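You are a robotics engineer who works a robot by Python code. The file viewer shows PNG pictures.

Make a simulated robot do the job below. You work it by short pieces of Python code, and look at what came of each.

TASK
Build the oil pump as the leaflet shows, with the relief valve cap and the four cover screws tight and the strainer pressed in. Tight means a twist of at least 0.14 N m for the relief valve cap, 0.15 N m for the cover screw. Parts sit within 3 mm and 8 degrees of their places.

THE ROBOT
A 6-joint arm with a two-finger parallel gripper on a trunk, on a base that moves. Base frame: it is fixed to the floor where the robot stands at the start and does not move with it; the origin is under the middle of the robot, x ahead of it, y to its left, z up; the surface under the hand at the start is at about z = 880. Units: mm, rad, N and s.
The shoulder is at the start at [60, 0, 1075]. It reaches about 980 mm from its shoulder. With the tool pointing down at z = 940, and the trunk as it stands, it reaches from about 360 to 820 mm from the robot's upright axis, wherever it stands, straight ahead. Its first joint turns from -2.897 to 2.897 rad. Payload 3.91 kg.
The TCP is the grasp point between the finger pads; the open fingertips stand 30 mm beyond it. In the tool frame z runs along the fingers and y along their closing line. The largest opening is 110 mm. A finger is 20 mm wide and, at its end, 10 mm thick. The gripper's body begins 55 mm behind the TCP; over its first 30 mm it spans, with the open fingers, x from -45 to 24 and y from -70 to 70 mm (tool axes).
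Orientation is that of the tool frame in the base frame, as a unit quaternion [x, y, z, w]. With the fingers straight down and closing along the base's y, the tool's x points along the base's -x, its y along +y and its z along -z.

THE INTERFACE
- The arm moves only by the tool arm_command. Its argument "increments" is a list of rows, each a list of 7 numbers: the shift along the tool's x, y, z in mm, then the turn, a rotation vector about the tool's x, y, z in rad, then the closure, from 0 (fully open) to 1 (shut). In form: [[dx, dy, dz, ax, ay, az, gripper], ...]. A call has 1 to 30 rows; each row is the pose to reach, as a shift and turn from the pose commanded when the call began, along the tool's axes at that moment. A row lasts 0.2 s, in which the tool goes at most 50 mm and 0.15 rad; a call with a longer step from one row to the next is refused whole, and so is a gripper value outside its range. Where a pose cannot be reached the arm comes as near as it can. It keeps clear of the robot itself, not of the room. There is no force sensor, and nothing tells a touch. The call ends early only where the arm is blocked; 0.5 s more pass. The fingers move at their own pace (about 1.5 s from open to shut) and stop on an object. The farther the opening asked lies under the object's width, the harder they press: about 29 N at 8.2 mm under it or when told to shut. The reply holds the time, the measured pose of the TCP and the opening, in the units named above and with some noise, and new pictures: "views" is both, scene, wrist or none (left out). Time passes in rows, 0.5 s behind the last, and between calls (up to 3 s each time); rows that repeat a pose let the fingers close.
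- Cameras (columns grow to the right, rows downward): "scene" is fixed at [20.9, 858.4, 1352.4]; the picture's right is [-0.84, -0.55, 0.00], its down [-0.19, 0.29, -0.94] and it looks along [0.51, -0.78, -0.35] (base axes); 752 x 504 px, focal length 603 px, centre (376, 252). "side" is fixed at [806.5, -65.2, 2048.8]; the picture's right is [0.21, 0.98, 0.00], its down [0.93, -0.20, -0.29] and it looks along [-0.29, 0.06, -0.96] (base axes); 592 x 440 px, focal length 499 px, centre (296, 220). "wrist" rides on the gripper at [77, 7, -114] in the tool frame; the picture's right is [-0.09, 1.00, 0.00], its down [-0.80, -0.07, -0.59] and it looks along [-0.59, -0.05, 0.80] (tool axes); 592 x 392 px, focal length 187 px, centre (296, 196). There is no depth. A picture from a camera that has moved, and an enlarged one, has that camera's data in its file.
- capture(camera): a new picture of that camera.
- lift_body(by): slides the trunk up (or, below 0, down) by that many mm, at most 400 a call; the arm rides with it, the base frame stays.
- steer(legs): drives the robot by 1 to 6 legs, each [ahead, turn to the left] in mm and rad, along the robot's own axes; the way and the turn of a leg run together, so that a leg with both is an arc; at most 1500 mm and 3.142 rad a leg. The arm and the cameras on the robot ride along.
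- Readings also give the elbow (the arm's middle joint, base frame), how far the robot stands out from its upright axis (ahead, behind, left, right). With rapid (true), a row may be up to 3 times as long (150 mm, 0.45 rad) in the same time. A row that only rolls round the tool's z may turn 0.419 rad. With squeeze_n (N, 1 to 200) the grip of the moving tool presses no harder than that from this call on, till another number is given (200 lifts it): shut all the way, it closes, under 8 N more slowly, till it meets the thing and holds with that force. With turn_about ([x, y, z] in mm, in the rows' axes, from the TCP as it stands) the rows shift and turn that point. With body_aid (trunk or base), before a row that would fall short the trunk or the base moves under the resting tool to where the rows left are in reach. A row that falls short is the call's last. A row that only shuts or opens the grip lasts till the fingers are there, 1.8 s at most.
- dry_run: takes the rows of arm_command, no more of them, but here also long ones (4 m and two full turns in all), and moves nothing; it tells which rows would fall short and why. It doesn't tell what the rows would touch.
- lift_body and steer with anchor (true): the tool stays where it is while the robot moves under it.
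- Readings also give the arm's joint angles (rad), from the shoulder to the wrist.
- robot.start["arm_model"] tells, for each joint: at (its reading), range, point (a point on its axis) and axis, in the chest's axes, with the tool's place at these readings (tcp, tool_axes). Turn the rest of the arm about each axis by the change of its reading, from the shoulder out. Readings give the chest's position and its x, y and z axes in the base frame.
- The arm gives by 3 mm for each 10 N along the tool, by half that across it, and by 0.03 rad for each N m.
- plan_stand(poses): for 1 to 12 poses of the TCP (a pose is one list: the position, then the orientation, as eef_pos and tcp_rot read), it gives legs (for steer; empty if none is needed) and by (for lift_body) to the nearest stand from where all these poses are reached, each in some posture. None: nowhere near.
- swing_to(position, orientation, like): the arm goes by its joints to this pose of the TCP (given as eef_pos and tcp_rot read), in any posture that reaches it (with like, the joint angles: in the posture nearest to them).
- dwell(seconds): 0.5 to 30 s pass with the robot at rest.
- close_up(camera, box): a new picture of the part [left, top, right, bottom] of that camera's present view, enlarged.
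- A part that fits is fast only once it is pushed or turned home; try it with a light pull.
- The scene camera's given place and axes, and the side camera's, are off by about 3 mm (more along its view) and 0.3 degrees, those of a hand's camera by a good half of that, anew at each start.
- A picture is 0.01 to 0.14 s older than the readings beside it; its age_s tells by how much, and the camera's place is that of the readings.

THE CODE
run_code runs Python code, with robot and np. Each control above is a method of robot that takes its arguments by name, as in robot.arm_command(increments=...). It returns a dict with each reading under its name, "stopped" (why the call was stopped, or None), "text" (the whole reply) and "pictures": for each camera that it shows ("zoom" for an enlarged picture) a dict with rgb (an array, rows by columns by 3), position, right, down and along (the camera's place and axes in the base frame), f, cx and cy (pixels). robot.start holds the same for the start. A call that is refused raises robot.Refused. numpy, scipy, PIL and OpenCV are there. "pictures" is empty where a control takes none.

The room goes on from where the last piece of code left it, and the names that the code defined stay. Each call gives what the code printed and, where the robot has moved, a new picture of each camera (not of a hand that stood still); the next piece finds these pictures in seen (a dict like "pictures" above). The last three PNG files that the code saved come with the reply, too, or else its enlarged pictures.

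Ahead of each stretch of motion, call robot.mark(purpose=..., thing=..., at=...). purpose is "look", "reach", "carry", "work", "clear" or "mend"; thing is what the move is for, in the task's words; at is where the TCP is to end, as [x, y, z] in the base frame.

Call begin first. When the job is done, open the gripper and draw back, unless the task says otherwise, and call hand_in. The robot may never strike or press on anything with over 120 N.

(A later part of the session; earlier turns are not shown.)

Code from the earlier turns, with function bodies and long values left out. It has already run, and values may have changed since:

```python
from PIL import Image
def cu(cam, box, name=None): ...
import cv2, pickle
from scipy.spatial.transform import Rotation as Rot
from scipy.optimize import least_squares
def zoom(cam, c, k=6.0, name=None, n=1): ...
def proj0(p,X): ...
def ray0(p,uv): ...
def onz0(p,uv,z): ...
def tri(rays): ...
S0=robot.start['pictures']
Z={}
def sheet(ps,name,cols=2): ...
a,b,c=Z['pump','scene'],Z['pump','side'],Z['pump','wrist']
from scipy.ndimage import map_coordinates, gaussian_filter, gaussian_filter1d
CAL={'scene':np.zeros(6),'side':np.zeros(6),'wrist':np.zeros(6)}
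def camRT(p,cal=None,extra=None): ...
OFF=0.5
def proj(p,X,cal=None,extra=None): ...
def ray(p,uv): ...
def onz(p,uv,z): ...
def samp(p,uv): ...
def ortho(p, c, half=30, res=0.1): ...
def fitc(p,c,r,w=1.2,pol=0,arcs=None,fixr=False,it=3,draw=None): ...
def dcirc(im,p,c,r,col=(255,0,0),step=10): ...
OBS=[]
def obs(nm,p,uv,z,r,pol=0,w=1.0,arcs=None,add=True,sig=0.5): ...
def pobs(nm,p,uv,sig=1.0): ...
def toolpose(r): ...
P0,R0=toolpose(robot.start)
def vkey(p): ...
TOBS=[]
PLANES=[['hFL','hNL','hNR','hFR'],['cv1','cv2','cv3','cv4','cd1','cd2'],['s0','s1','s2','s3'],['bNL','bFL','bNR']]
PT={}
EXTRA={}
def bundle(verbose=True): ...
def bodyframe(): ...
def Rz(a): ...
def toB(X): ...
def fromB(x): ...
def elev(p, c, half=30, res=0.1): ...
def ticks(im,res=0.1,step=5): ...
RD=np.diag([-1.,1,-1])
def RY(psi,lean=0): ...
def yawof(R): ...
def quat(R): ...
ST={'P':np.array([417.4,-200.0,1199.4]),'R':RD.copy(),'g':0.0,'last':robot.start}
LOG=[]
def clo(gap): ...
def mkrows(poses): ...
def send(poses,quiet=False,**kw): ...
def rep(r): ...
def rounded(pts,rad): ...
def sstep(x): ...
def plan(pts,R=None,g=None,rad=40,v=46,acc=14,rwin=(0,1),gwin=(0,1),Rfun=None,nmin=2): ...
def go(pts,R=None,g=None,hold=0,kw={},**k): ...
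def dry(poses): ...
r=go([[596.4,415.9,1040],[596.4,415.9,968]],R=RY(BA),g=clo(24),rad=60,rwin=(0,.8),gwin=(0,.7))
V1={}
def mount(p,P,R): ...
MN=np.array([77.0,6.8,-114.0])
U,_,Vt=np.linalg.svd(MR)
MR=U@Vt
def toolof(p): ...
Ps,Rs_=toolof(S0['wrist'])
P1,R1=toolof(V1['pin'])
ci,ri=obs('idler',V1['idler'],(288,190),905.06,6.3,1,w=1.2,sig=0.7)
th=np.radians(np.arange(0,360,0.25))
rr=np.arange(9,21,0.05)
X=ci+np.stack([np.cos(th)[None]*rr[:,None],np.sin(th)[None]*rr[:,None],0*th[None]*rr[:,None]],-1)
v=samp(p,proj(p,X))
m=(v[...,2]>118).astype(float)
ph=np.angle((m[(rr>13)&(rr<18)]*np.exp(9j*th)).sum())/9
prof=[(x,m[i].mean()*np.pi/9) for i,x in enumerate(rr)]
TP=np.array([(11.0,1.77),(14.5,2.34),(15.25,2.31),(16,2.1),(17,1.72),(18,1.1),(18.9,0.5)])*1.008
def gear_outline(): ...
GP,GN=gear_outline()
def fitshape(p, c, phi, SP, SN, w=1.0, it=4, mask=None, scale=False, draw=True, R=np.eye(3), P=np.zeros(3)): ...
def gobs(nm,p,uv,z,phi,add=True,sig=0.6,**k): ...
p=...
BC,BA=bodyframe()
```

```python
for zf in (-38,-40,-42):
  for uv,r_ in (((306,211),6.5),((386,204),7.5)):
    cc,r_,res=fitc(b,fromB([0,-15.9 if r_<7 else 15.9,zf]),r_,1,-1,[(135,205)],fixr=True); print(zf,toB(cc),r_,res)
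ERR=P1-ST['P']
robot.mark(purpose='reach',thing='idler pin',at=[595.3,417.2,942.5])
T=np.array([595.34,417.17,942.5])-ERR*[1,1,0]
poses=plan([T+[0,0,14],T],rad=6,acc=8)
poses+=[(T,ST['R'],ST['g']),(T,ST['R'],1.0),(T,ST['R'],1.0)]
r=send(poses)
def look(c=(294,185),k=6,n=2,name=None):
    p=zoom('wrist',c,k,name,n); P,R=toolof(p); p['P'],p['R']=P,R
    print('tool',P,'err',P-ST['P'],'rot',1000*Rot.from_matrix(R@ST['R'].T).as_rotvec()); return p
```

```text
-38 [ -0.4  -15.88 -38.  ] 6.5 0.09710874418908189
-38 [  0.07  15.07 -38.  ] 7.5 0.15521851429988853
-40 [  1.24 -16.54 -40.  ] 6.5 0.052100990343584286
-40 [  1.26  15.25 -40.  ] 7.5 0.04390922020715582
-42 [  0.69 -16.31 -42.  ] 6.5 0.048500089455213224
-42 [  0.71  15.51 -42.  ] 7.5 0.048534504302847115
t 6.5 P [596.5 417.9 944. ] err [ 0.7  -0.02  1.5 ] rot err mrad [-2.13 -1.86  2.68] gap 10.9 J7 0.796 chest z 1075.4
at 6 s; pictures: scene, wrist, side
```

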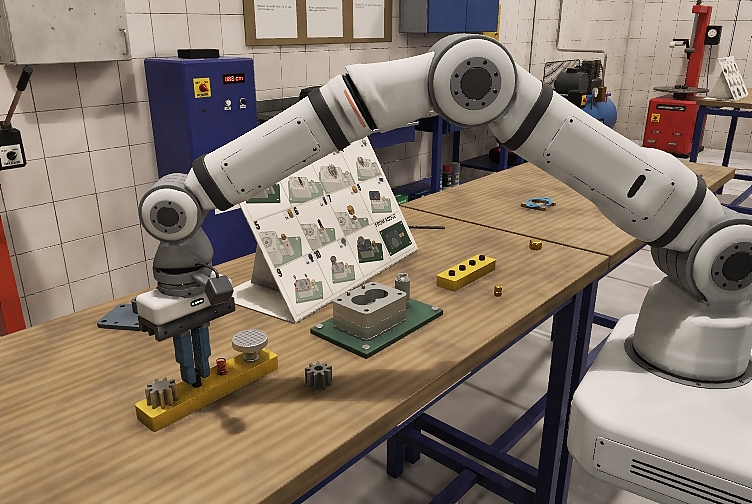

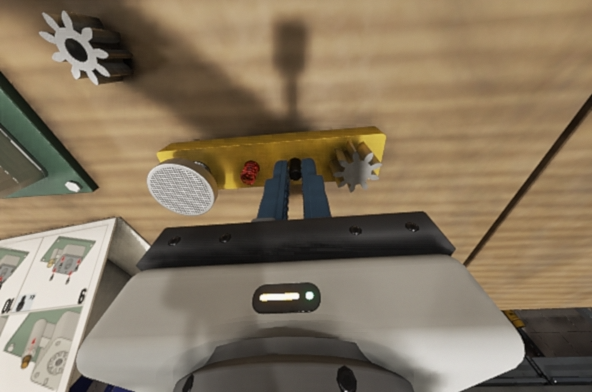

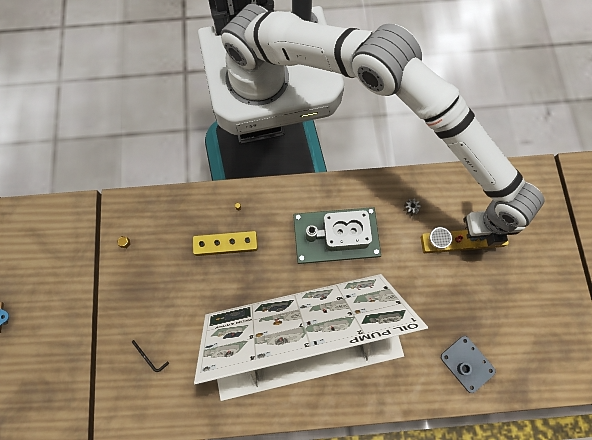

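```python
def big(p,k=2,gain=1.0,key='rgb'): return cv2.resize(np.clip(p[key]*gain,0,255).astype(np.uint8),None,fx=k,fy=k,interpolation=cv2.INTER_CUBIC)
w=look((294,170)); s=zoom('scene',(195,365),6,n=2)
sheet([big(w,1.3,1.8),s['rgb']],'a.png')
```

```text
tool [594.82 417.71 943.59] err [-0.99 -0.21  1.09] rot [-0.48  0.24  5.26]
at 6 s; pictures: a.png
```

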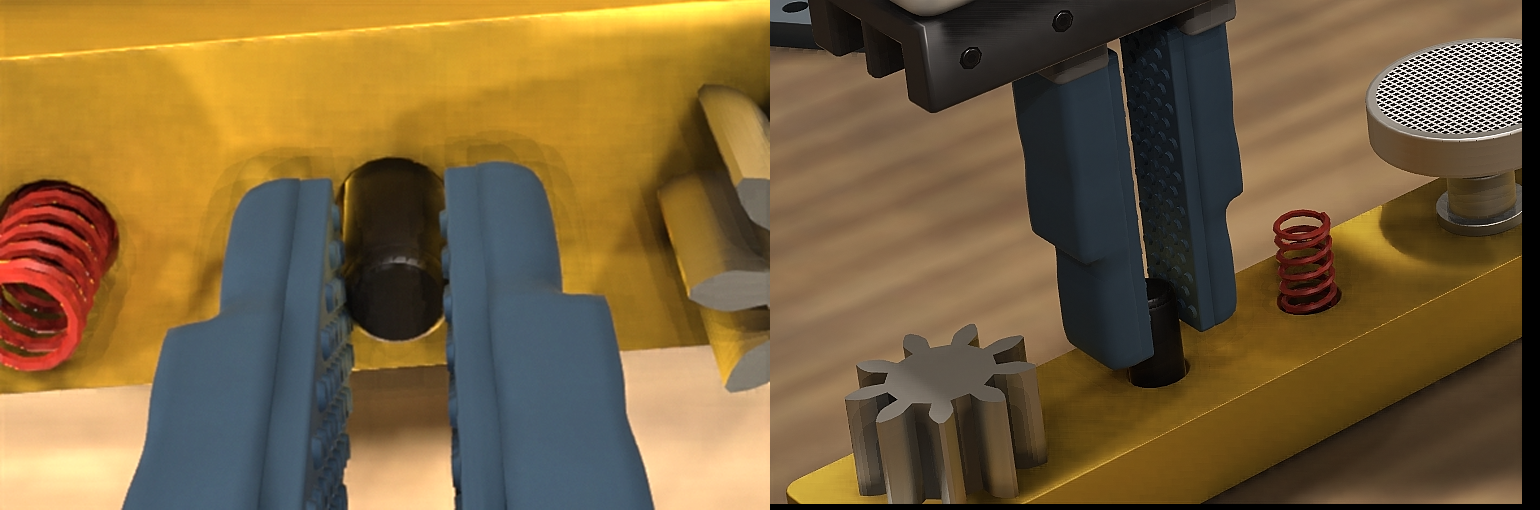

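```python
PI=fromB([0,-15.9,0]); PD=fromB([0,15.9,0]); print(PI,PD)
robot.mark(purpose='carry',thing='idler pin',at=[float(PI[0]),float(PI[1]),960])
P=ST['P'].copy()
r=go([[P[0],P[1],1035],[PI[0],PI[1],1035],[PI[0],PI[1],1010]],rad=[55,25],acc=10)
```

```text
[512.83 107.94 938.51] [517.12 139.45 938.51]
t 9.6 P [ 512.5  108.5 1009. ] err [-0.33  0.56 -1.  ] rot err mrad [-2.13 -1.86  2.68] gap 10.9 J7 0.368 chest z 1075.5
at 10 s; pictures: scene, wrist, side
```

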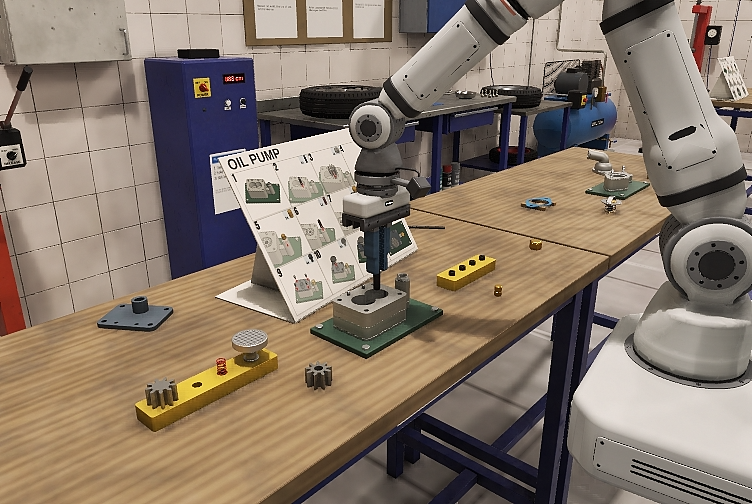

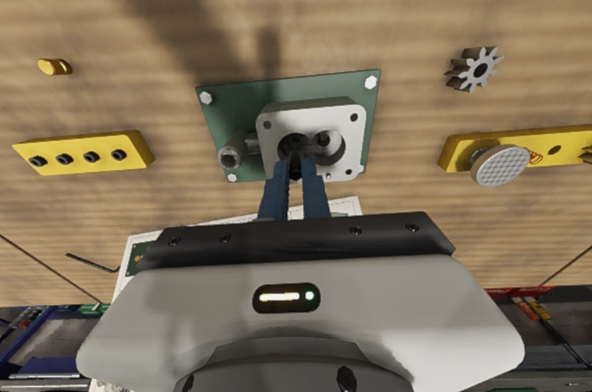

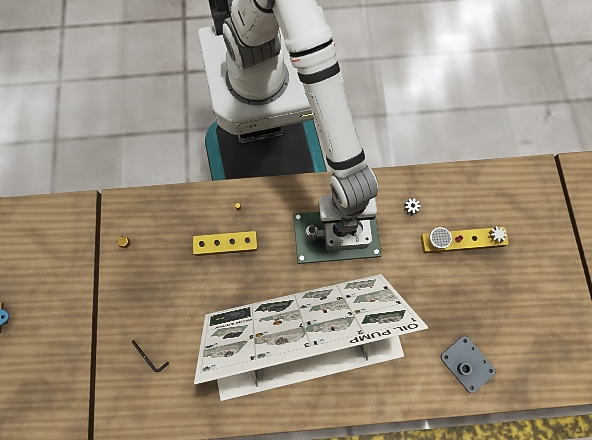

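```python
w=look((294,160)); wb=zoom('wrist',(305,140),3,n=2); s=zoom('scene',(378,275),6,n=2)
sheet([big(w,1.3,1.5),s['rgb'],big(wb,1.3)],'a.png')
```

```text
tool [ 512.11  107.33 1010.07] err [-0.72 -0.61  0.07] rot [-0.13  1.78  3.73]
at 10 s; pictures: a.png
```

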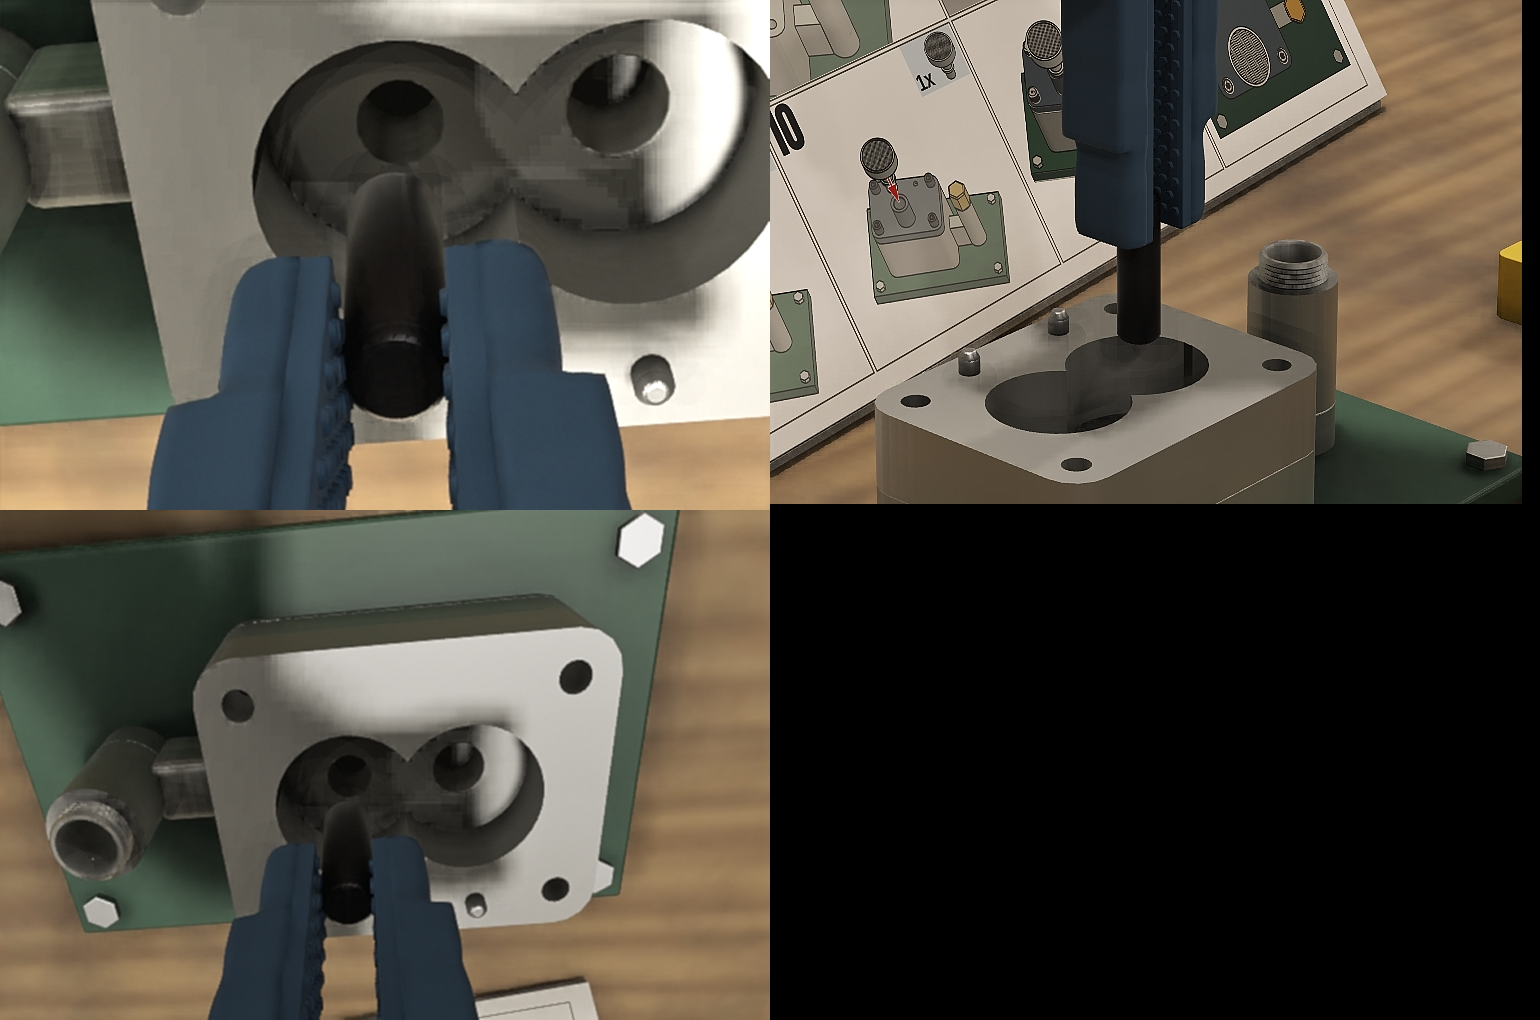

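```python
RAD={'hFL':4,'hFR':4,'hNL':4,'hNR':4,'tower':8.05,'idler':6.2}
def wfull():
    p=dict(robot.capture(camera='wrist')['pictures']['wrist']); p['cam']='wrist'; return p
def zat(cam,X,k=6,n=2):
    f=wfull() if cam=='wrist' else dict(S0[cam],cam=cam)
    p=zoom(cam,proj(f,X),k,n=n)
    if cam=='wrist': p['P'],p['R']=toolof(p); p['extra']=EXTRA.get(vkey(p))
    p['dr']=p['rgb'].copy(); return p
def addview(names,sig=0.6):
    out=[]
    for n_ in names:
        p=zat('wrist',PT[n_]); obs(n_,p,proj(p,PT[n_]),PT[n_][2],RAD[n_],1,w=1.0,sig=sig); out.append(p['dr'])
    return out
o=addview(['hFL','hNL','hNR','tower','idler'])
p=zat('wrist',PT['s1'],5); o.append(p['dr'])
for k in range(4): dcirc(p['dr'],p,PT['s%d'%k],6.0)
sheet(o,'a.png',3)
print([proj(s,w['P']+w['R']@np.array([sx*9.75,sy*(5.45+.8),29.76])) for sx,sy in((1,1),(1,-1))])
Image.fromarray(big(s,4,1.6)[500:1500,1000:2000]).save('b.png')
```

```text
hFL wrist [549.64 160.01 938.49] r 3.98 res 0.018 moved [-2.01  2.44]
hNL wrist [492.   167.93 938.5 ] r 4.01 res 0.018 moved [-1.65  1.81]
hNR wrist [480.8   86.38 938.52] r 4.05 res 0.018 moved [-3.56  1.25]
tower wrist [503.6   39.55 950.62] r 8.02 res 0.053 moved [-5.66  0.95]
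idler wrist [484.88 297.72 903.88] r 6.23 res 0.016 moved [1.89 1.48]
[array([382.78, 238.6 ]), array([413.08, 225.21])]
at 10 s; pictures: a.png, b.png
```

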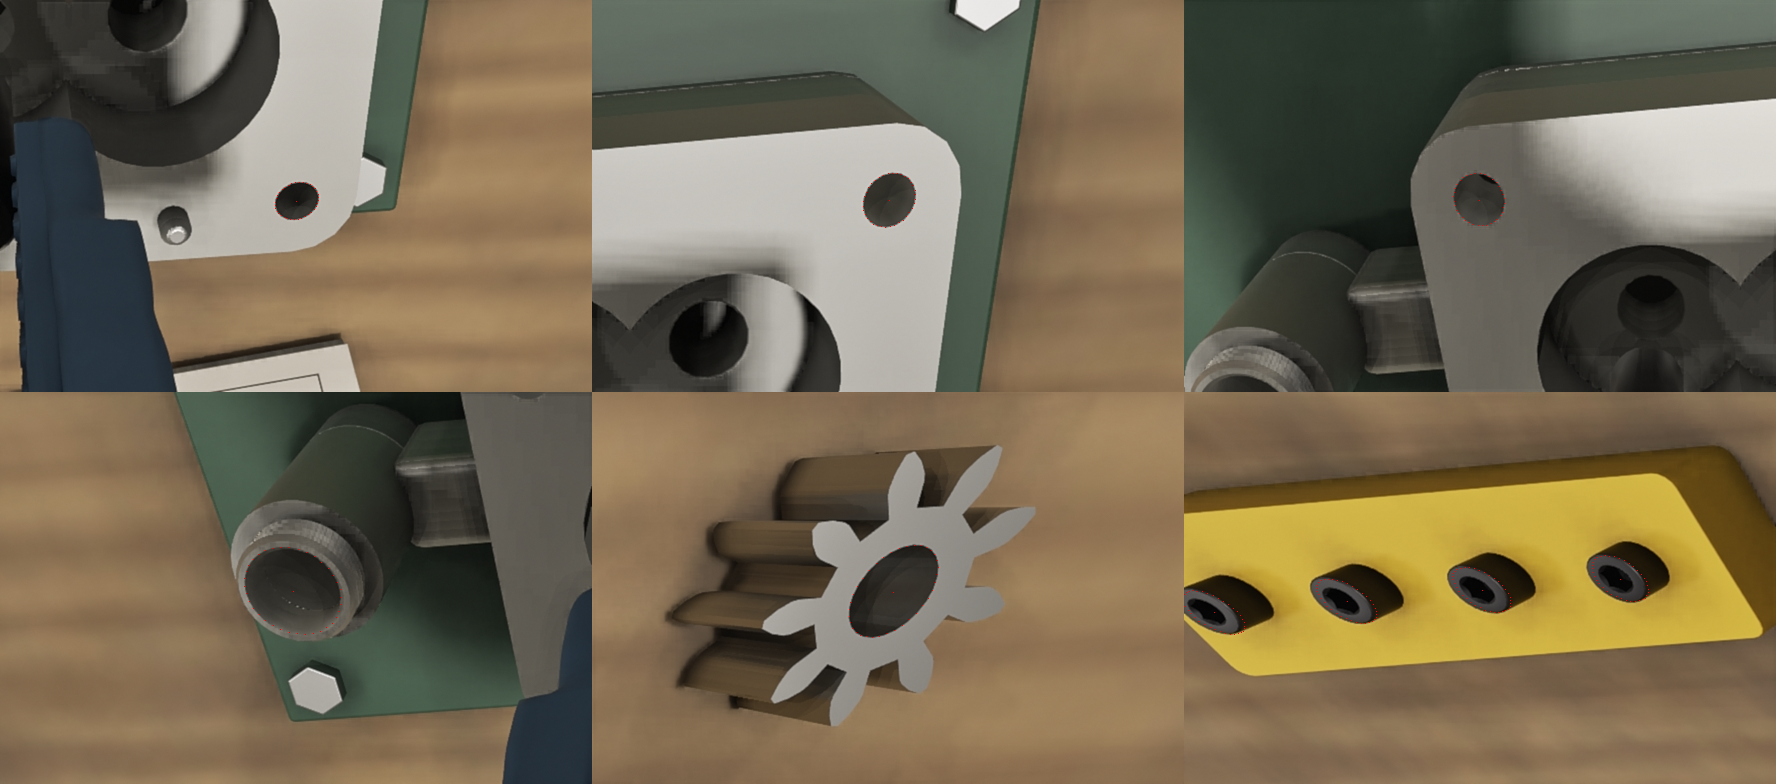

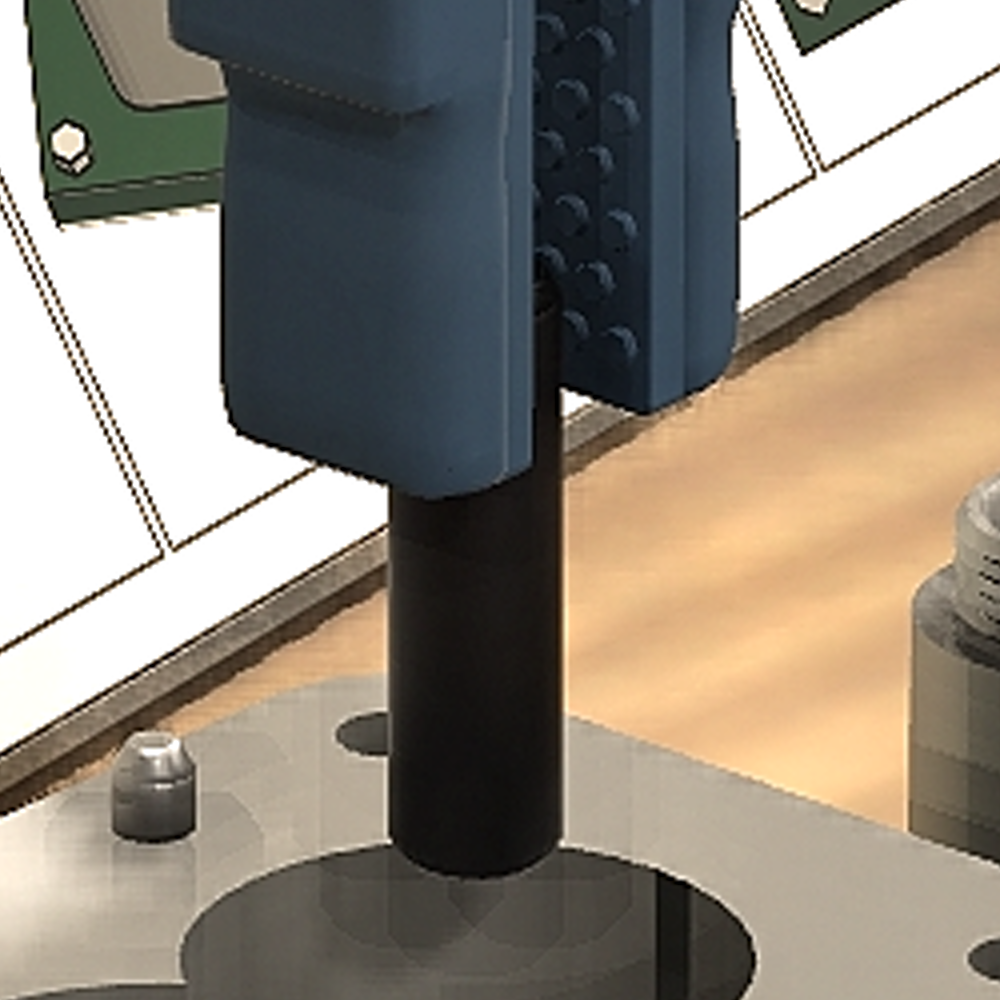

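```python
for k,uv in enumerate([(427,187),(293,198),(157,209)]): pobs('s%d'%k,p,uv,1.5)
for sx,sy,uv in((1,1,(382.6,241.6)),(1,-1,(412.4,228.1))): TOBS.append((s,w['P'],w['R'],sx,sy,10.9,np.array(uv),1.0))
OBS[:]=[o_ for o_ in OBS if not(o_[0]=='bNL' and o_[1]['cam']=='scene')]
bundle(); BC,BA=bodyframe(); print(BC,np.degrees(BA),toB(PT['tower']))
def silh(p,c,r,zs,w=1.5):
    # lateral place of an upright cylinder's outline at heights zs; returns plane normal, offset and radius
    R,o=camRT(p); out=[]
    for z in zs:
        C=np.array([c[0],c[1],z]); d=C-o; d[2]=0; D=np.linalg.norm(d); d/=D; rt=np.array([d[1],-d[0],0]); e=[]
        for sg in(-1,1):
            t=np.arange(-w-.3,w+.3,.02); X=C+sg*rt*(r+t)[:,None,None]+np.array([0,0,1.])*np.linspace(-1.5,1.5,15)[None,:,None]
            v=samp(p,proj(p,X)).mean(1); m=np.linalg.norm(gaussian_filter1d(v,6,axis=0,order=1),axis=-1); m[:15]=0; m[-15:]=0
            e.append(sg*(r+t[m.argmax()]))
        out.append((z,(e[0]+e[1])/2,(e[1]-e[0])/2))
    return rt,np.array(out)
w['extra']=EXTRA[vkey(w)]; PI=fromB([0,-15.9,0]); PD=fromB([0,15.9,0])
print(silh(s,PI,6,[953,957,962,967,972])); print(silh(w,PI,6,[953,957,962,967,972]))
w['dr']=w['rgb'].copy()
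for cc,r_ in ((PI,6.5),(PD,7.5)):
    c2,r2,res=fitc(w,cc-[0,0,24.4],r_,0.8,1,draw=w['dr']); print(toB(c2),r2,res)
sheet([elev(s,[PI[0],PI[1],960],25),big(w,1.3,1.8,'dr')],'a.png')
```

```text
scene [ 1.05  2.17 -5.16] [-0.16 -0.13 -0.26]
side [ 3.   -1.25  1.17] [ 0.15 -0.04  0.32]
wrist [ 0.67 -0.92  0.22] [ 0.02 -0.01 -0.23]
finger [ 0.78  9.76 29.77] cost 26.328379802099974
view (np.float64(340.4), np.float64(-193.2), np.float64(1314.0)) [ 0.01 -0.15  0.15] [ 0.07 -0.11  0.08]
view (np.float64(436.9), np.float64(124.3), np.float64(1124.2)) [ 0.11  0.3  -0.53] [-0.08  0.08  0.85]
view (np.float64(520.6), np.float64(432.2), np.float64(1082.7)) [ 0.03 -0.01  0.33] [-0.5  -0.09  0.41]
bFL [574.59 182.71 894.13] +- [0.38 0.39 0.47]
bNL [473.4  196.67 894.13] +- [0.38 0.4  0.47]
bNR [449.5   20.72 894.13] +- [0.39 0.4  0.47]
boss [873.69 300.68 909.89] +- [0.38 0.41 0.56]
cap [ 419.23 -400.49  900.45] +- [0.5  0.62 0.75]
cd1 [837.   336.49 887.77] +- [0.37 0.38 0.53]
cd2 [869.5  351.91 887.77] +- [0.39 0.4  0.54]
cv1 [817.05 324.89 887.78] +- [0.36 0.37 0.53]
cv2 [891.17 359.89 887.77] +- [0.4  0.41 0.54]
cv3 [915.93 307.47 887.77] +- [0.41 0.42 0.54]
cv4 [841.8  272.43 887.78] +- [0.36 0.38 0.54]
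drive [602.11 466.7  925.64] +- [0.32 0.24 0.42]
hFL [549.19 160.24 938.73] +- [0.23 0.24 0.36]
hFR [538.15  79.05 938.76] +- [0.25 0.26 0.36]
hNL [491.79 168.03 938.74] +- [0.22 0.24 0.36]
hNR [480.75  86.85 938.77] +- [0.22 0.25 0.36]
idler [484.59 297.25 904.1 ] +- [0.25 0.23 0.39]
key6 [ 693.63 -387.8   887.37] +- [0.63 0.61 0.86]
pin [595.33 417.09 922.82] +- [0.34 0.27 0.45]
plunger [ 390.23 -116.91  900.85] +- [0.35 0.39 0.51]
s0 [ 482.88 -110.28  911.32] +- [0.36 0.38 0.43]
s1 [ 478.19 -145.74  911.32] +- [0.36 0.38 0.43]
s2 [ 473.39 -181.29  911.32] +- [0.37 0.4  0.43]
s3 [ 468.64 -216.97  911.33] +- [0.41 0.42 0.43]
tower [503.55  40.35 950.9 ] +- [0.23 0.26 0.38]
[('s0', 'wrist', [2.4, -0.5]), ('finger', 'scene', [-0.6, 1.6]), ('finger', 'scene', [-0.0, 1.6]), ('finger', 'scene', [-0.1, 1.5]), ('finger', 'scene', [-0.0, -1.9]), ('finger', 'scene', [0.4, -1.7])]
[514.97 123.54 938.75] -7.742710508457597 [ -0.11 -83.98  12.15]
(array([-0.84, -0.55,  0.  ]), array([[953.  ,   0.51,   5.97],
       [957.  ,   0.6 ,   5.86],
       [962.  ,   0.48,   5.94],
       [967.  ,   0.58,   5.8 ],
       [972.  ,   0.42,   5.94]]))
(array([-0.22, -0.97,  0.  ]), array([[953.  ,   0.26,   6.28],
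       [957.  ,   0.73,   5.79],
       [962.  ,   0.49,   5.83],
       [967.  ,   0.42,   5.84],
       [972.  ,   0.76,   5.5 ]]))
[  0.13 -15.99 -24.4 ] 6.374766494710944 0.032914042110748554
[ -0.03  15.99 -24.4 ] 7.4103745144725615 0.09147693690896519
at 10 s; pictures: a.png
```

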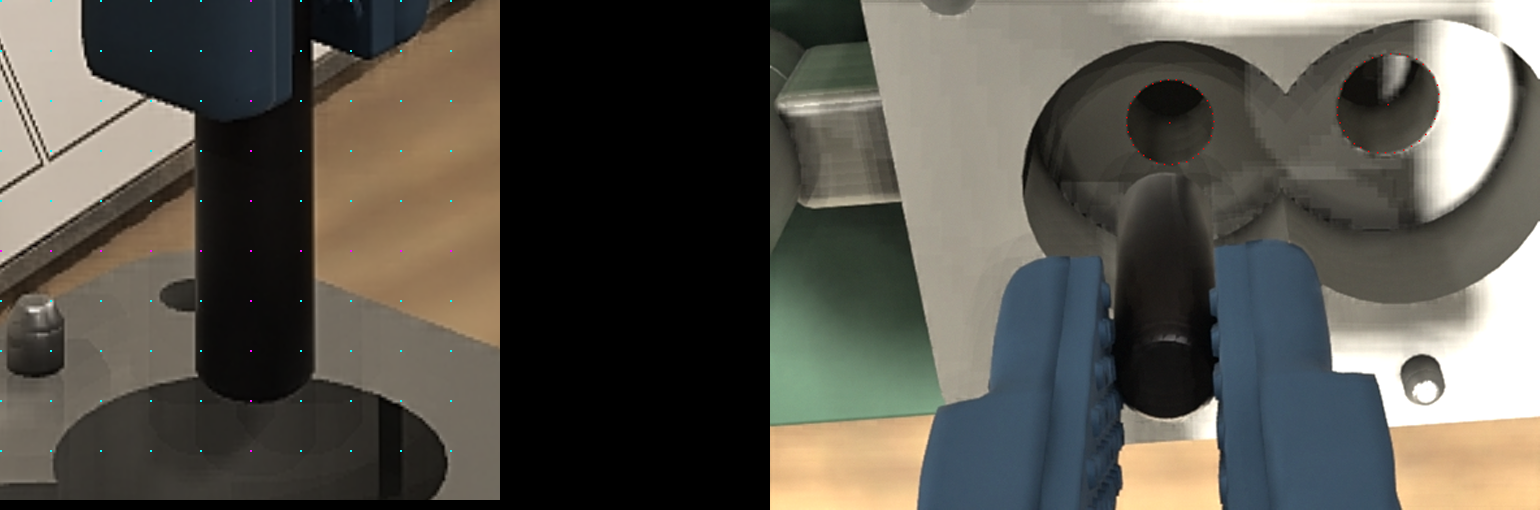

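```python
PI=fromB([0,-16,0]); PD=fromB([0,16,0])
T=ST['P']+[0.33,0.36,0]
r=go([[T[0],T[1],1000],[T[0],T[1],970]],rad=5,v=9,acc=4)
```

```text
t 11.3 P [513.  107.8 969.8] err [-0.16 -0.5  -0.2 ] rot err mrad [-0.14 -1.99  2.68] gap 10.9 J7 0.368 chest z 1075.4
at 11 s; pictures: scene, wrist, side
```

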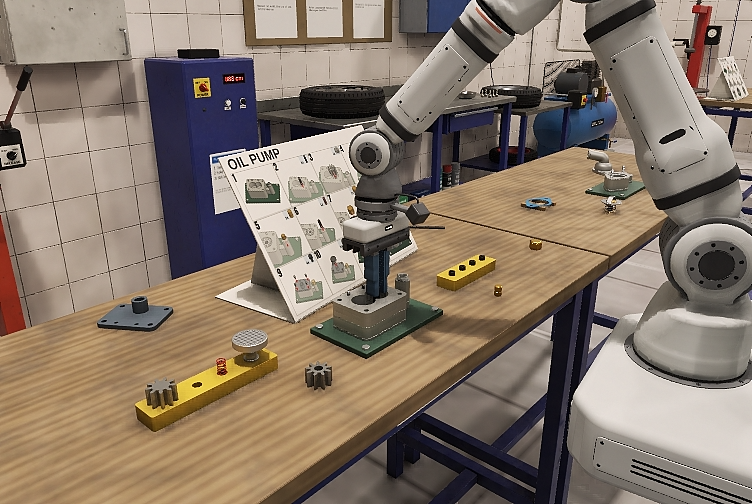

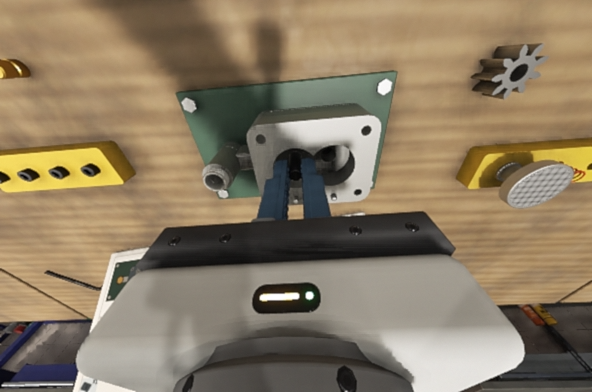

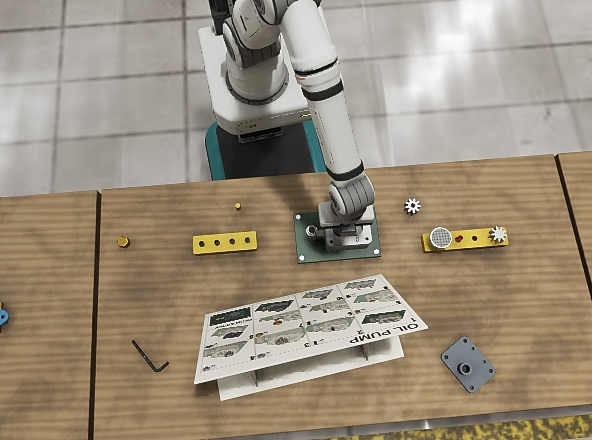

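```python
w=look((294,165)); s=zoom('scene',(378,285),6,n=2)
sheet([big(w,1.3,1.8),s['rgb']],'a.png')
```

```text
tool [511.57 109.07 969.52] err [-1.59  0.76 -0.48] rot [-0.21  2.42  5.62]
at 11 s; pictures: a.png
```

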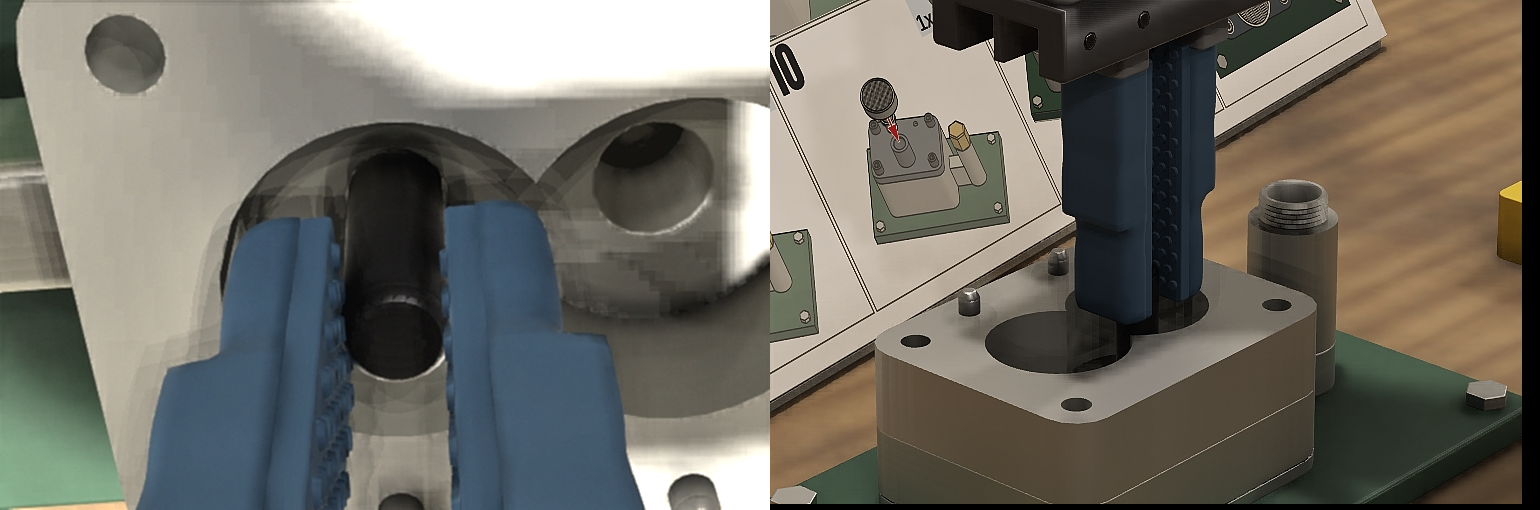

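```python
o=addview(['hFL','hNL','hNR','tower','idler'])
CMD={vkey(V1['pin']):LOG[0][0]+[0,0,.6]}
def bundle(verbose=True,show=None):
    names=sorted({o[0] for o in OBS if sum(q[0]==o[0] for q in OBS)>=2})
    keys=sorted({vkey(o[1]) for o in OBS if o[1]['cam']=='wrist'})
    x0=[CAL['scene'],CAL['side'],CAL['wrist'],[0.8,9.8,29.8]]+[EXTRA.get(k,np.zeros(6)) for k in keys]
    for n in names: x0.append(PT[n] if n in PT else tri([ray(o[1],o[2]) for o in OBS if o[0]==n])[0])
    x0=np.concatenate(x0); nk=len(keys)
    def un(x):
        return ({'scene':x[:6],'side':x[6:12],'wrist':x[12:18]},x[18:21],{k:x[21+6*i:27+6*i] for i,k in enumerate(keys)},{n:x[21+6*nk+3*i:24+6*nk+3*i] for i,n in enumerate(names)})
    def f(x,det=False):
        cal,fg,ex,pt=un(x); r=[]; D=[]; cache={}
        def pr(p,X,e=None):
            k=(p['cam'],vkey(p),e is None)
            if k not in cache: cache[k]=camRT(p,cal[p['cam']],np.zeros(6) if e is None else e)
            R,o=cache[k]; d=(X-o)@R
            return np.array([p['cx']-OFF+p['f']*d[0]/d[2],p['cy']-OFF+p['f']*d[1]/d[2]])
        for n,p,uv,s in OBS:
            if n not in pt: continue
            e=pr(p,pt[n],ex[vkey(p)] if p['cam']=='wrist' else None)-uv; r+=list(e/s); D.append((n,p['cam'],e))
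        for p,P,R,sx,sy,gap,uv,s in TOBS:
            X=P+R@np.array([sx*fg[1],sy*(gap/2+fg[0]),fg[2]])
            if p['cam']!='wrist':
                oc=P+R@MN; k=min(keys,key=lambda k:np.linalg.norm(np.array(k)-oc)); X=oc+ex[k][:3]+Rot.from_rotvec(ex[k][3:]).apply(X-oc)
            e=pr(p,X)-uv; r+=list(e/s); D.append(('finger',p['cam'],e))
        for k,(sp,sr) in (('scene',(3,.0052)),('side',(3,.0052)),('wrist',(1.7,.003))):
            r+=list(cal[k][:3]/np.array([sp,sp,sp*1.5]))+list(cal[k][3:]/sr)
        r+=list((fg-[0.8,9.9,29.8])/[1,.4,.3])
        for k in keys:
            sg=(0.15,0.0003) if k==vkey(S0['wrist']) else (0.7,0.0015)
            r+=list(ex[k][:3]/sg[0])+list(ex[k][3:]/sg[1])
        for pl in PLANES:
            zs=np.array([pt[n][2] for n in pl if n in pt]); r+=list((zs-zs.mean())/0.05)
        return D if det else np.array(r)
    s=least_squares(f,x0,loss='soft_l1',f_scale=2.0,x_scale='jac')
    cal,fg,ex,pt=un(s.x); CAL.update({k:v.copy() for k,v in cal.items()}); PT.update(pt); EXTRA.update(ex)
    if verbose:
        for k in cal: print(k,cal[k][:3],np.degrees(cal[k][3:]))
        print('finger',fg,'cost',s.cost)
        for k in keys: print('view',np.array(k),ex[k][:3],ex[k][3:]*1000)
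        for n in (show or names): print(n,pt[n])
        print([(n,c_,np.round(e,1).tolist()) for n,c_,e in f(s.x,True) if np.abs(e).max()>1.5])
def truetool(p):
    P,R=toolof(p); e=p.get('extra'); e=EXTRA.get(vkey(p),np.zeros(6)) if e is None else e
    oc=np.array(p['position']); dR=Rot.from_rotvec(e[3:]).as_matrix()
    return oc+e[:3]+dR@(P-oc),dR@R
bundle(show=['hFL','idler','drive','pin','plunger','cap','s0','cv1','tower']); BC,BA=bodyframe(); print(BC,np.degrees(BA))
for p_,l in ((V1['pin'],LOG[0]),(wb,LOG[2]),(w,LOG[3])):
    p_['extra']=None; P,R=truetool(p_); print(P,'err',P-l[0],1000*Rot.from_matrix(R@l[1].T).as_rotvec())
print(toB(truetool(w)[0]))
```

```text
hFL wrist [547.76 161.22 938.73] r 3.95 res 0.018 moved [ 6.11 -8.36]
hNL wrist [490.67 168.94 938.74] r 3.98 res 0.019 moved [  7.32 -10.21]
hNR wrist [479.83  88.15 938.77] r 4.01 res 0.019 moved [ 7.17 -8.82]
tower wrist [502.57  41.99 950.9 ] r 8.02 res 0.040 moved [ 7.51 -7.97]
idler wrist [483.36 297.65 904.1 ] r 6.19 res 0.015 moved [  7.76 -11.49]
scene [ 0.37  1.74 -4.72] [-0.19 -0.1  -0.2 ]
side [ 2.61 -0.57  1.47] [ 0.19 -0.01  0.34]
wrist [ 0.56 -0.9   0.3 ] [ 0.02  0.02 -0.16]
finger [ 0.76  9.75 29.77] cost 20.994922830807212
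view [ 340.4 -193.2 1314. ] [-0.04 -0.01 -0.04] [0.01 0.05 0.05]
view [ 436.4  125.9 1083.7] [ 0.73 -0.73  0.8 ] [-0.1  -0.86 -1.33]
view [ 436.9  124.3 1124.2] [ 0.15  0.58 -0.45] [-0.25 -0.15  0.95]
view [ 520.6  432.2 1082.7] [0.26 0.07 0.75] [-0.43  0.    0.59]
hFL [549.36 160.49 938.86]
idler [484.84 297.53 904.41]
drive [602.38 466.79 926.16]
pin [595.6  417.21 923.28]
plunger [ 390.28 -116.45  900.68]
cap [ 419.07 -400.05  900.02]
s0 [ 482.91 -109.92  911.14]
cv1 [817.16 324.89 888.29]
tower [503.67  40.66 950.91]
[('s0', 'wrist', [2.5, -0.6]), ('finger', 'scene', [-0.2, -1.8])]
[515.12 123.84 938.87] -7.782345972260292
[596.21 415.22 969.42] err [-0.19 -0.68  1.42] [-1.01  0.65  3.9 ]
[ 512.3   107.96 1009.63] err [-0.54  0.02 -0.37] [-0.38  1.63  4.68]
[512.38 108.22 970.39] err [-0.79 -0.08  0.39] [-0.31  1.55  4.29]
[ -0.6  -15.84  31.52]
at 11 s; pictures: 151_zoom.png, 153_zoom.png, 154_zoom.png
```

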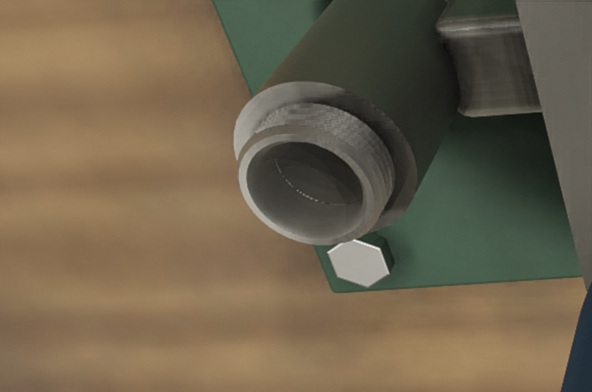

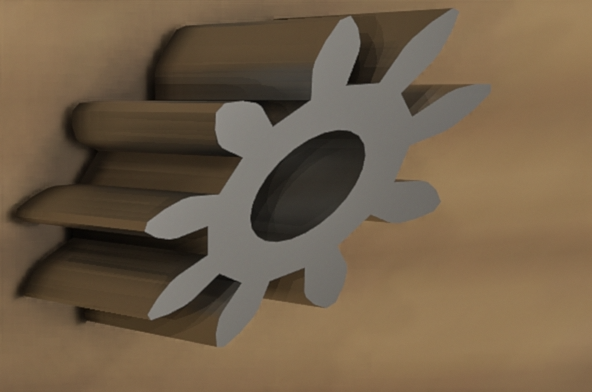

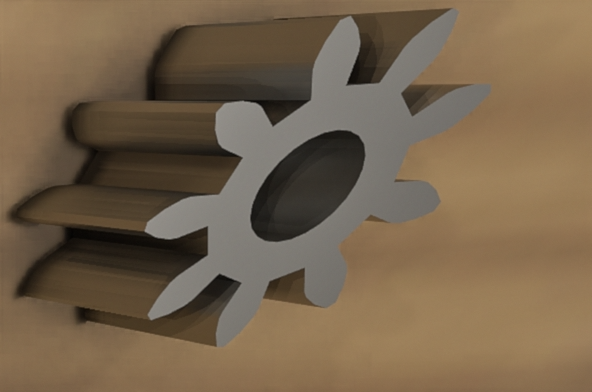

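```python
robot.mark(purpose='work',thing='idler pin',at=[float(PI[0]),float(PI[1]),957])
T=ST['P']+[0.3,0,0]
r=go([[T[0],T[1],955]],v=5,acc=3,hold=1)
```

```text
t 12.5 P [513.4 107.9 957.1] err [-0.06 -0.4   2.1 ] rot err mrad [-0.14 -1.99  2.68] gap 10.9 J7 0.368 chest z 1075.6
at 13 s; pictures: scene, wrist, side
```

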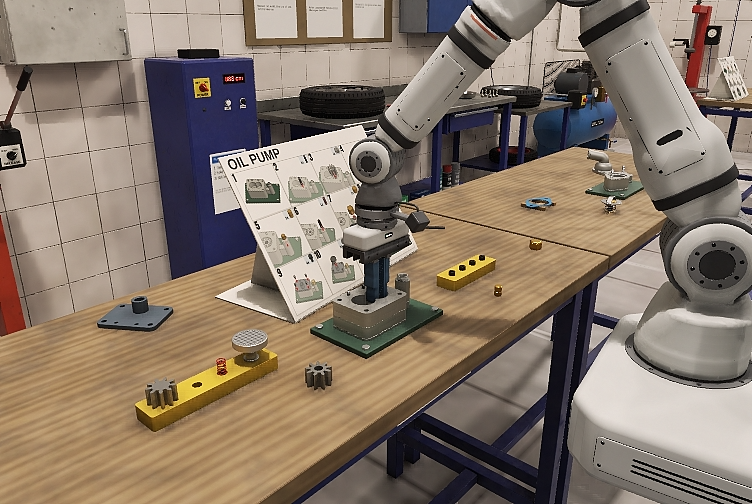

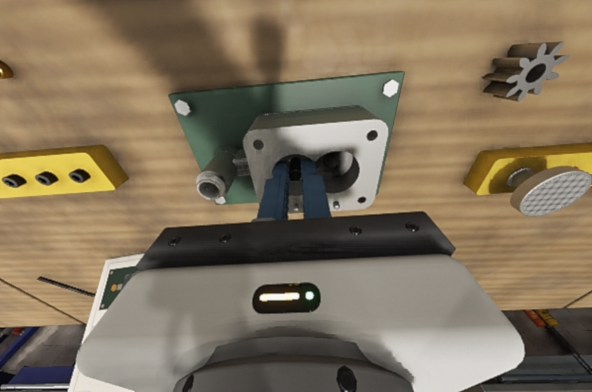

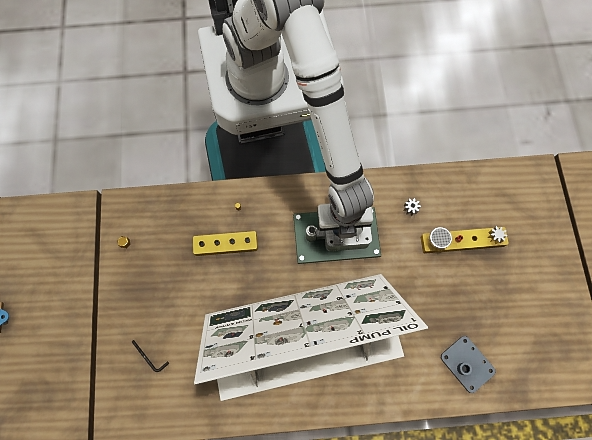

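```python
FEAT={}  # name -> (centre, radius, polarity, arcs)
def locate(names,verbose=True,k=6):
    f=wfull(); ob=[]; ims=[]; ex=np.zeros(6)
    for n_ in names:
        X,r_=(FEAT[n_][0],FEAT[n_][1]) if n_ in FEAT else (PT[n_],RAD[n_])
        pol,arcs=(FEAT[n_][2],FEAT[n_][3]) if n_ in FEAT else (1,None)
        u=proj(f,X)
        if not(8<u[0]<584 and 8<u[1]<384): print(n_,'out of view'); continue
        p=zoom('wrist',u,k,n=1); p['dr']=p['rgb'].copy(); p['extra']=ex
        cc,rr,res=fitc(p,X,r_,2.0 if not ob else 1.0,pol,arcs,it=4,draw=p['dr']); ims.append(p['dr'])
        if res>0.12 or abs(rr-r_)>0.3: print(n_,'bad fit',rr,res); continue
        ob.append((n_,p,X,proj(p,cc)))
        fn=lambda e:np.r_[np.concatenate([(proj(q,X_,None,e)-uv)/0.5 for _,q,X_,uv in ob]),e[:3]/0.8,e[3:]/0.0015]
        ex=least_squares(fn,ex,x_scale=[1,1,1,.002,.002,.002]).x
    EXTRA[vkey(f)]=ex; f['extra']=ex; P,R=truetool(f)
    if verbose: print('tool',P,'body',toB(P),'err',P-ST['P'],'rot',1000*Rot.from_matrix(R@ST['R'].T).as_rotvec(),'px res',np.abs(fn(ex)[:-6]).max()*.5,'extra',ex[:3])
    ST['Pt'],ST['Rt']=P,R; ST['ims']=ims
    return P,R
P,R=locate(['hNL','hNR','hFL','tower'])
w=zat('wrist',P-[0,0,25]); s=zoom('scene',(378,285),6,n=2)
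sheet([big(w,1.3,1.8),s['rgb']],'a.png')
```

```text
tool [512.61 107.84 957.87] body [ -0.31 -16.19  19.  ] err [-0.85 -0.46  2.87] rot [0.86 0.71 4.44] px res 0.27971724216172333 extra [-1.04  0.04  0.73]
at 13 s; pictures: a.png
```

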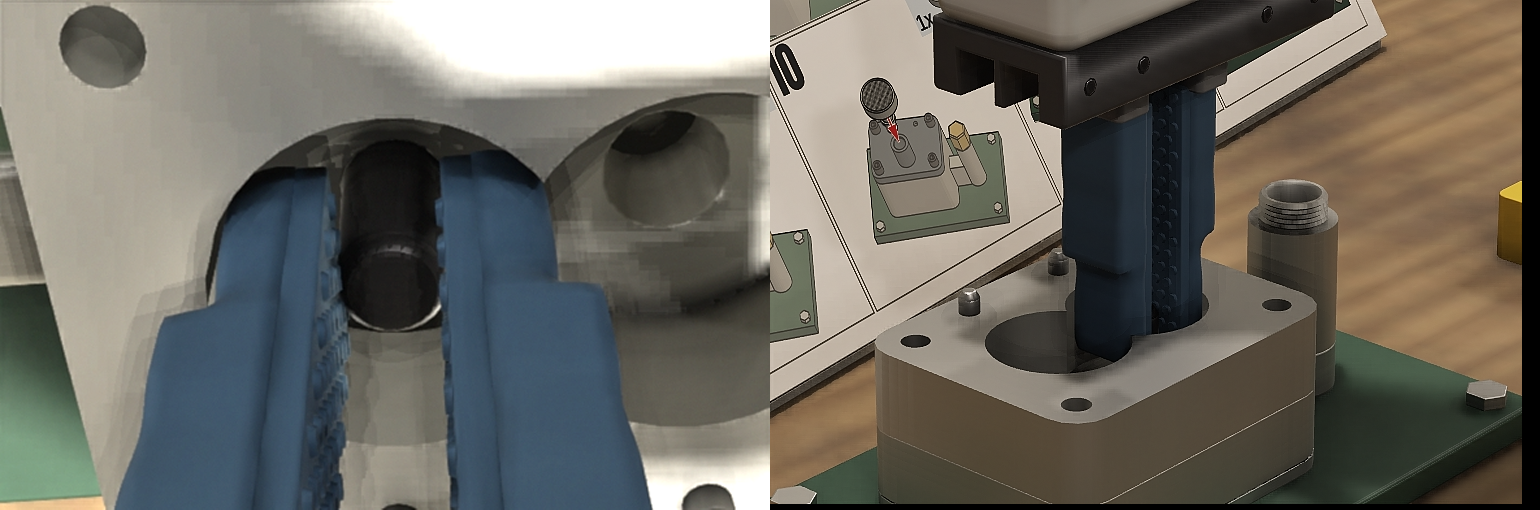

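```python
robot.mark(purpose='clear',thing='idler pin',at=[513.5,108.8,985])
T=ST['P']+[0,0.6,2.3]; R=ST['R']
send([(T,R,clo(13.8)),(T,R,clo(13.8)),(T,R,clo(13.8))],quiet=True)
G=np.array([484.84,297.53,926.2]); psi=np.radians(0.9)-0.004
G=G+Rz(psi)@[0,-0.5,0]+[0.5,0.3,-0.4]
robot.mark(purpose='reach',thing='idler gear',at=G.tolist())
r=go([[T[0],T[1],1000],[G[0],G[1],1000],G],R=RY(psi),g=clo(50),rad=[22,50],rwin=(.2,.8),gwin=(.17,.7),acc=10)
```

```text
t 15.7 P [484.5 297.  934.3] err [-0.85 -0.33  8.5 ] rot err mrad [12.02 -3.93  0.29] gap 49.6 J7 0.583 chest z 1075.2
at 16 s; pictures: scene, wrist, side
```

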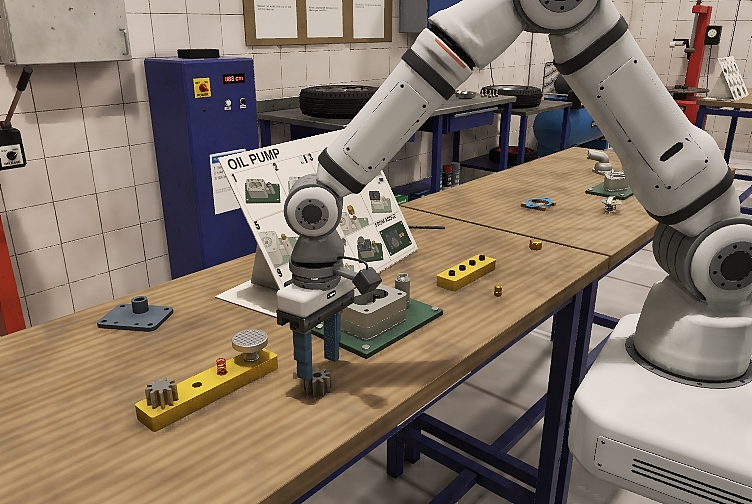

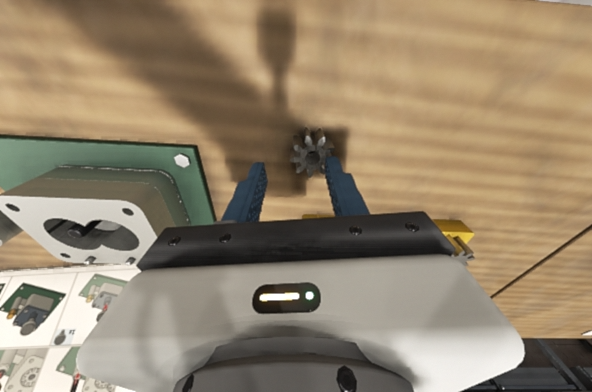

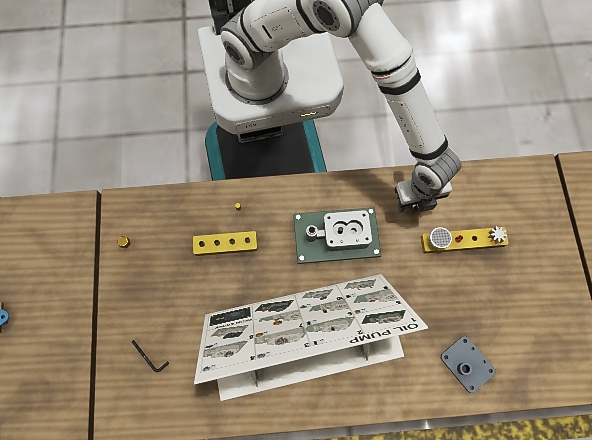

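```python
w=zat('wrist',[484.84,297.53,904.4]); t_=zat('side',BC); s=zat('scene',[484.84,297.53,910])
cc,ph=gobs('idler',w,proj(w,PT['idler']),PT['idler'][2],-9.1,add=False,w=1.5)
P,R=truetool(w); print('gear in tool',R.T@(cc-P),'phase rel',np.degrees(ph-yawof(R)))
sheet([big(w,1.3,1.3,'dr'),s['rgb'],t_['rgb'],zat('scene',BC)['rgb']],'a.png')
```

```text
idler wrist [485.92 297.4  904.41] phase -9.82 scale 1.070 res 0.263
gear in tool [ 0.01  0.1  29.82] phase rel -10.549223974933964
at 16 s; pictures: a.png
```

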